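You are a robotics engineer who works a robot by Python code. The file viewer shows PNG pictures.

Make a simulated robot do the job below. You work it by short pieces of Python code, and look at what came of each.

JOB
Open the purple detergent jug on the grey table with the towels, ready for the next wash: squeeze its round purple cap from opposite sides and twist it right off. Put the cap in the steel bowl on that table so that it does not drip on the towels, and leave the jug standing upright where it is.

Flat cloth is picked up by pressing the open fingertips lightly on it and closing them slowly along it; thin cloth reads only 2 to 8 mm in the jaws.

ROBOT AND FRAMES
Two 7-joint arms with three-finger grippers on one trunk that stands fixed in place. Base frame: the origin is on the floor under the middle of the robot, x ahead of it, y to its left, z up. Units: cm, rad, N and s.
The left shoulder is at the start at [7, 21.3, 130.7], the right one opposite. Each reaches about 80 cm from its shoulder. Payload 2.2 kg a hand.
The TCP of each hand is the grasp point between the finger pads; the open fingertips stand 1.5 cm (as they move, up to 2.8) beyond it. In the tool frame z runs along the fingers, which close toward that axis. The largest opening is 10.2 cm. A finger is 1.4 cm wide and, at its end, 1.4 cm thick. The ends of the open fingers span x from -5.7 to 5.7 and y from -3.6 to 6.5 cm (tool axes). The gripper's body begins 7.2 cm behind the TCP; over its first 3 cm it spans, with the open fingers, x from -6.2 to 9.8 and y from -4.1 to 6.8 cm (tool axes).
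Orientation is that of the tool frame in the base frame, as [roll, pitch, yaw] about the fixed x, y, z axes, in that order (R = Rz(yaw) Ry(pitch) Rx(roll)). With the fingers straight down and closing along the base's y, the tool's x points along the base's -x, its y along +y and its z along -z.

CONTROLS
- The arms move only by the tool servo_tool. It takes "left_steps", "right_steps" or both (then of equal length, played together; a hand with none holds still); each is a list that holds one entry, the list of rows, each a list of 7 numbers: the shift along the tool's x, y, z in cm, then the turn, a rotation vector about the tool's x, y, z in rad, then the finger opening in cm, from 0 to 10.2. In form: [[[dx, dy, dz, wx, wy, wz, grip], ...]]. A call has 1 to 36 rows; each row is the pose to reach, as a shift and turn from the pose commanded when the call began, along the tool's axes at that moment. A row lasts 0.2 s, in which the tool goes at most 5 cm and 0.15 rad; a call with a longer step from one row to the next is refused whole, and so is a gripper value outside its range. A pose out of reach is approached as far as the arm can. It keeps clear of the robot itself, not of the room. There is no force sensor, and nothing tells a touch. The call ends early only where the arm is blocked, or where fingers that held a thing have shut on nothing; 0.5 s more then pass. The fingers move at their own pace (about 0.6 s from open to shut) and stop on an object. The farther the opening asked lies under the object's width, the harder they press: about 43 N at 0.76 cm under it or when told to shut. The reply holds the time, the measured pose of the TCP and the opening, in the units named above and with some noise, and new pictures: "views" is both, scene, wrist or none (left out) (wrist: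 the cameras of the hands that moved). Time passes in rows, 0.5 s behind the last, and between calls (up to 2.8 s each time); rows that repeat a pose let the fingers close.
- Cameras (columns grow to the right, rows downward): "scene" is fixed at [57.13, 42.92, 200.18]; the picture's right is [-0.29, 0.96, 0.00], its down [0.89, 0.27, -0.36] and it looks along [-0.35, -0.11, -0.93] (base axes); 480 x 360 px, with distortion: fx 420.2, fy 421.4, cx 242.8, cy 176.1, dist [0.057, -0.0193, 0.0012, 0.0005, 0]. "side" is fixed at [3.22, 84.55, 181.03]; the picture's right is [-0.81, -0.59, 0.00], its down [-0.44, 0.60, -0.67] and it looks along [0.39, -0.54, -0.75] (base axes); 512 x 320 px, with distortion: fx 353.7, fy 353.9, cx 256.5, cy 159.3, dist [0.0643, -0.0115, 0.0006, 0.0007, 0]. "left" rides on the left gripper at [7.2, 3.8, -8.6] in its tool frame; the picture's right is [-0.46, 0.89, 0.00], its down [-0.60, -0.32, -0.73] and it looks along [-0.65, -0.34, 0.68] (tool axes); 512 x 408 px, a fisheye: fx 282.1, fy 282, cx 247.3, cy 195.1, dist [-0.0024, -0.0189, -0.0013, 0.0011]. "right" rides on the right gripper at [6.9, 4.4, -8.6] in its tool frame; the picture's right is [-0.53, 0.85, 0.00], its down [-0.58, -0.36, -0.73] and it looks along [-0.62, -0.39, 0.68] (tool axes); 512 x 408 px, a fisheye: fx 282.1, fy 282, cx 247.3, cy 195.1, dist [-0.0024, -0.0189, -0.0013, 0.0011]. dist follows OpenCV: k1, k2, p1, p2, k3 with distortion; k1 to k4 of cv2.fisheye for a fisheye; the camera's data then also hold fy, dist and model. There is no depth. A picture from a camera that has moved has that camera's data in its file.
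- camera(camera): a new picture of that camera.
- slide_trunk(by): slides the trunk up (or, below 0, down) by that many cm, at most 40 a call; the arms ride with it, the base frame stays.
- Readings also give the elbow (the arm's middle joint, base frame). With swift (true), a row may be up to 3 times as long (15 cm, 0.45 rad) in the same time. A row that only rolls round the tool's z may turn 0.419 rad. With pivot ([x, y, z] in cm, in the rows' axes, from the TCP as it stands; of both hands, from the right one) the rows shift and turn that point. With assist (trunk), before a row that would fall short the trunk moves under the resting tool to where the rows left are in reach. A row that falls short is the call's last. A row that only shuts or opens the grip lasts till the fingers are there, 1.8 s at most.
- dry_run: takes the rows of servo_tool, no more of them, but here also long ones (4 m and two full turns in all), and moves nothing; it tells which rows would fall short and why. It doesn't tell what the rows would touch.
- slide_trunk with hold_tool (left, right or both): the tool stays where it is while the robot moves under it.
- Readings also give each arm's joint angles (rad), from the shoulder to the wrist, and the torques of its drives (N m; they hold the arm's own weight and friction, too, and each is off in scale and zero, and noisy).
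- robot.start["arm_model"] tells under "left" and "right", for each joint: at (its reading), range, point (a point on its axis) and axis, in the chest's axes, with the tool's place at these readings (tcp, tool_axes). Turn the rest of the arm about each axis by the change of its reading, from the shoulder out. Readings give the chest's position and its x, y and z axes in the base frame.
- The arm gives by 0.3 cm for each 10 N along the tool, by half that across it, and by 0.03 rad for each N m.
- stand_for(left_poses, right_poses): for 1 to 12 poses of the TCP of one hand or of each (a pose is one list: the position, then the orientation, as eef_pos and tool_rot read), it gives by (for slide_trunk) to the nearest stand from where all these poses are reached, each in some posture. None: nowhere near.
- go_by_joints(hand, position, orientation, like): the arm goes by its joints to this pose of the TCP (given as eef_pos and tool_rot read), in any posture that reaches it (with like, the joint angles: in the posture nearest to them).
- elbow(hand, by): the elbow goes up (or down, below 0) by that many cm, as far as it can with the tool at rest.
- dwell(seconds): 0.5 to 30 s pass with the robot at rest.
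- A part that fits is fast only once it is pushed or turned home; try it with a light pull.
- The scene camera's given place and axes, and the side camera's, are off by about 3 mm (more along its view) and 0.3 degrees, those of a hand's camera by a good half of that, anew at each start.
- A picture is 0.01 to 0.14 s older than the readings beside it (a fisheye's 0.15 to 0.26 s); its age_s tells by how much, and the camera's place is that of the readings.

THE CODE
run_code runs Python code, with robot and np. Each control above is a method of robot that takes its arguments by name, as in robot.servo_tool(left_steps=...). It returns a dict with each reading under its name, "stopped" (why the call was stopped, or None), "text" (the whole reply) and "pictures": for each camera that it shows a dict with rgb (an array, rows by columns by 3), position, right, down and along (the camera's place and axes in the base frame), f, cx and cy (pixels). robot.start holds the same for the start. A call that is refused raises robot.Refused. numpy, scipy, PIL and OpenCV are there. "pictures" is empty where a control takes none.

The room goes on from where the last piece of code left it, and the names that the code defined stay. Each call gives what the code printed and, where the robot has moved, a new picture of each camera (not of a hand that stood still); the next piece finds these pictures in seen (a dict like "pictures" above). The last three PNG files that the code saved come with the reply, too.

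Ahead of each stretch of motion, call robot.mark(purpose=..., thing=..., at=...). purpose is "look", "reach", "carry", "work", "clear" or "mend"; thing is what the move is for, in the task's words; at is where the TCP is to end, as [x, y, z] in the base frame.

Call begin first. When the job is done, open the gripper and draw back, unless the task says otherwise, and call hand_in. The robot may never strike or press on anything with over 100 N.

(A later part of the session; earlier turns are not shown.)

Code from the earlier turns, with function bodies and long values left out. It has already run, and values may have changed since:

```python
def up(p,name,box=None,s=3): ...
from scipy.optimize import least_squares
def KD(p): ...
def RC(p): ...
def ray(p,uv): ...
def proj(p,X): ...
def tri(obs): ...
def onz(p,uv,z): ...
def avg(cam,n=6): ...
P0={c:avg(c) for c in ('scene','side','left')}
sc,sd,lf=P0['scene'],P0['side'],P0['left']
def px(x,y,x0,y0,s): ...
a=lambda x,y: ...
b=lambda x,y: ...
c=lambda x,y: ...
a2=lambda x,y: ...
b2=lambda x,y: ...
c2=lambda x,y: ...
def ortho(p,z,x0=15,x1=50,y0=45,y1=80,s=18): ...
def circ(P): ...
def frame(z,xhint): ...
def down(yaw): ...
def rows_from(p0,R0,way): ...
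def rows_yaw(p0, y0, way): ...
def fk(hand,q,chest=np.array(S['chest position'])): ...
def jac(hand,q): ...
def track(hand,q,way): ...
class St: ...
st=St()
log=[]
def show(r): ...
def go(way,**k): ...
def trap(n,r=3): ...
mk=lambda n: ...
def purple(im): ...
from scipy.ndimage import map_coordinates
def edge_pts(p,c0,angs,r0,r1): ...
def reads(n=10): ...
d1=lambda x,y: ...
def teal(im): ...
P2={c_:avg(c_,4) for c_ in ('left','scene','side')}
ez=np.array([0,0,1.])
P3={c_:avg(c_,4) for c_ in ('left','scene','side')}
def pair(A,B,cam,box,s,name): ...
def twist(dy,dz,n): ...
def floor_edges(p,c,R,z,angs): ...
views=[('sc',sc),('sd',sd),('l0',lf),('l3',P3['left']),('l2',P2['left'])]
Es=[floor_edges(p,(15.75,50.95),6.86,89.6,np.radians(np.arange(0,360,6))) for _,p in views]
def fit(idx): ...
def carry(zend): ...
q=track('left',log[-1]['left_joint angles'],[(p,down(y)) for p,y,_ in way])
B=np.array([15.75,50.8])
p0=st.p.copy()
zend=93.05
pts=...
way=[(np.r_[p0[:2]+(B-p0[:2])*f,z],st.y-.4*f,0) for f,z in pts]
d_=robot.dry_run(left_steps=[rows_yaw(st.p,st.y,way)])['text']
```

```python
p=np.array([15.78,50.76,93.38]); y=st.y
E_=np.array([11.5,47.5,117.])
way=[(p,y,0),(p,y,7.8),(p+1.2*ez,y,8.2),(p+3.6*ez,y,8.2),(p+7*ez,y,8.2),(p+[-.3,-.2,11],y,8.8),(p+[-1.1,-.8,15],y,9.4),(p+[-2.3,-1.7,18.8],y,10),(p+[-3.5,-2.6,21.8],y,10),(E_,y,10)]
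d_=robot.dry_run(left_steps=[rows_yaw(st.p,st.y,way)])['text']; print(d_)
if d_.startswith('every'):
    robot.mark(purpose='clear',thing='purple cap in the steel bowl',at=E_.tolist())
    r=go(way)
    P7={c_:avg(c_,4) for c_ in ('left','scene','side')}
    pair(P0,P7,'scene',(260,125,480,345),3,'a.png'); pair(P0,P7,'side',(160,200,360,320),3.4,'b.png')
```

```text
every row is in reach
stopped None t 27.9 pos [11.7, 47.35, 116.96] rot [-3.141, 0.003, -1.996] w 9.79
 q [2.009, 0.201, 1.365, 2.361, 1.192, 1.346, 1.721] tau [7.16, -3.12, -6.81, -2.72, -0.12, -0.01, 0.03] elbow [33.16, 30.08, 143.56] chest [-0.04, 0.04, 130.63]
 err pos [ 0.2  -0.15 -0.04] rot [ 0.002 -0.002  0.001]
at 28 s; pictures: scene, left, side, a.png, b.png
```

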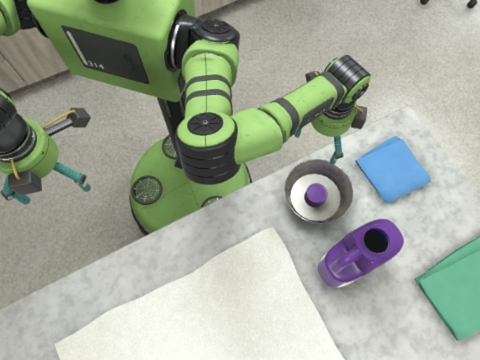

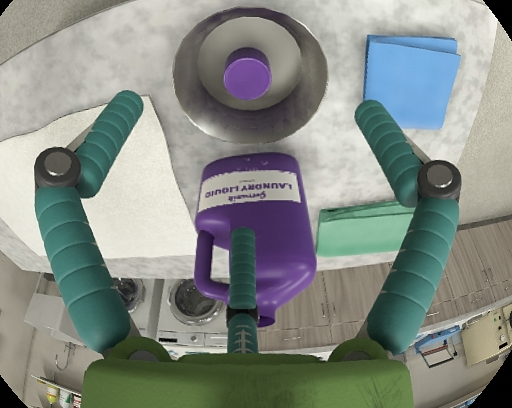

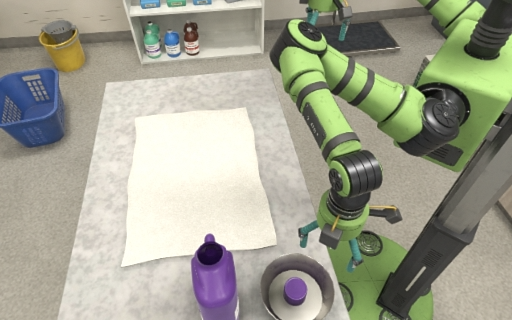

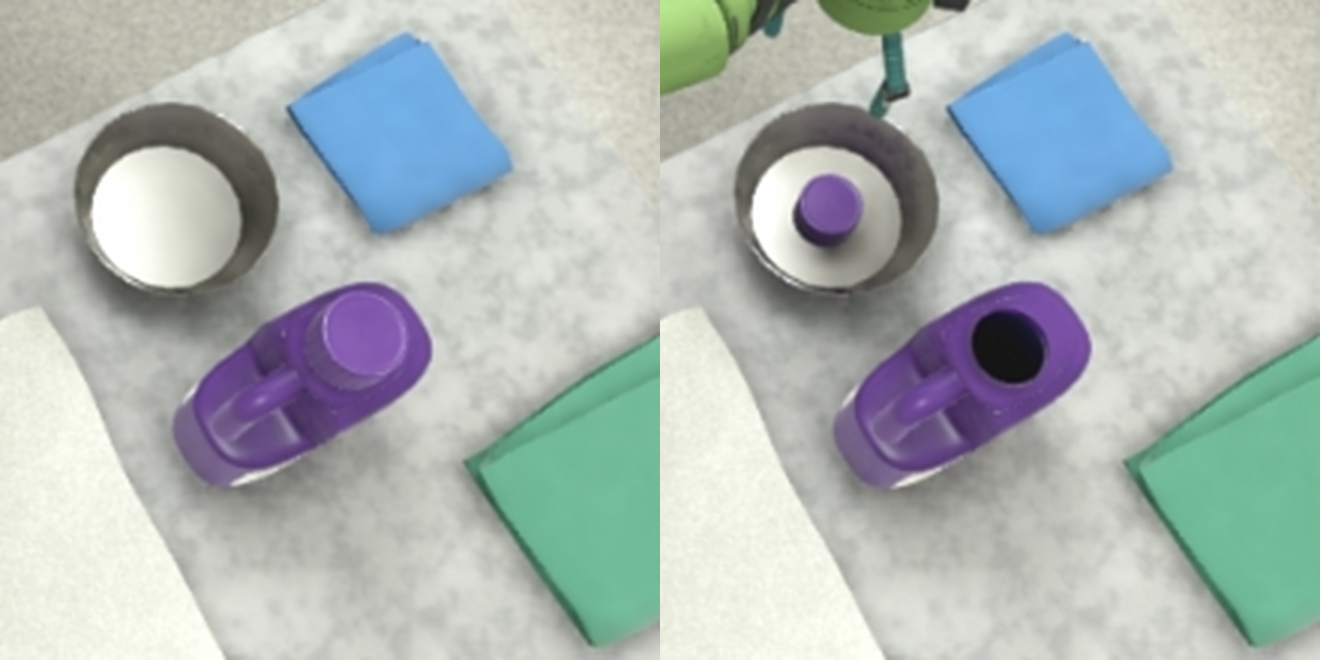

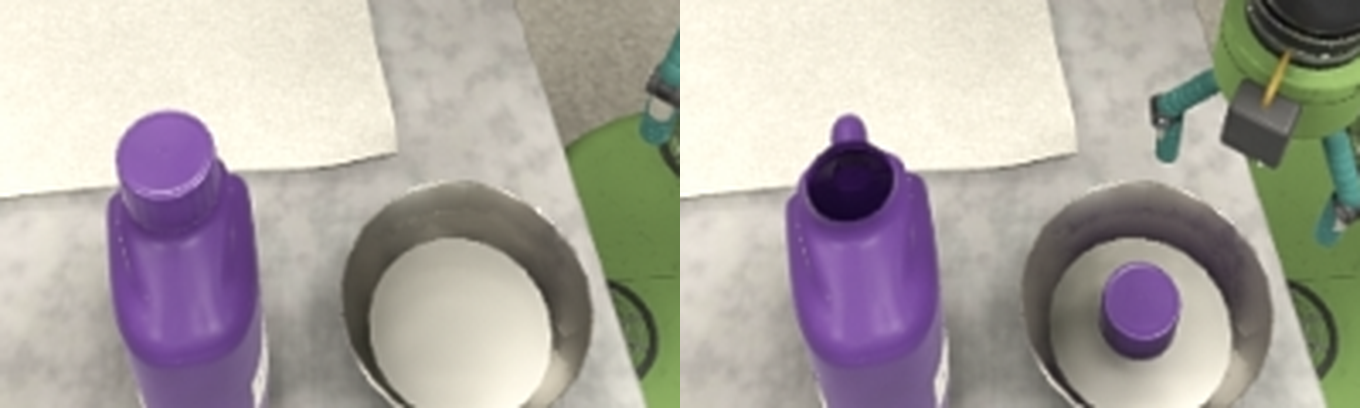

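Request:
hand_in()

```text
Handed in.
```

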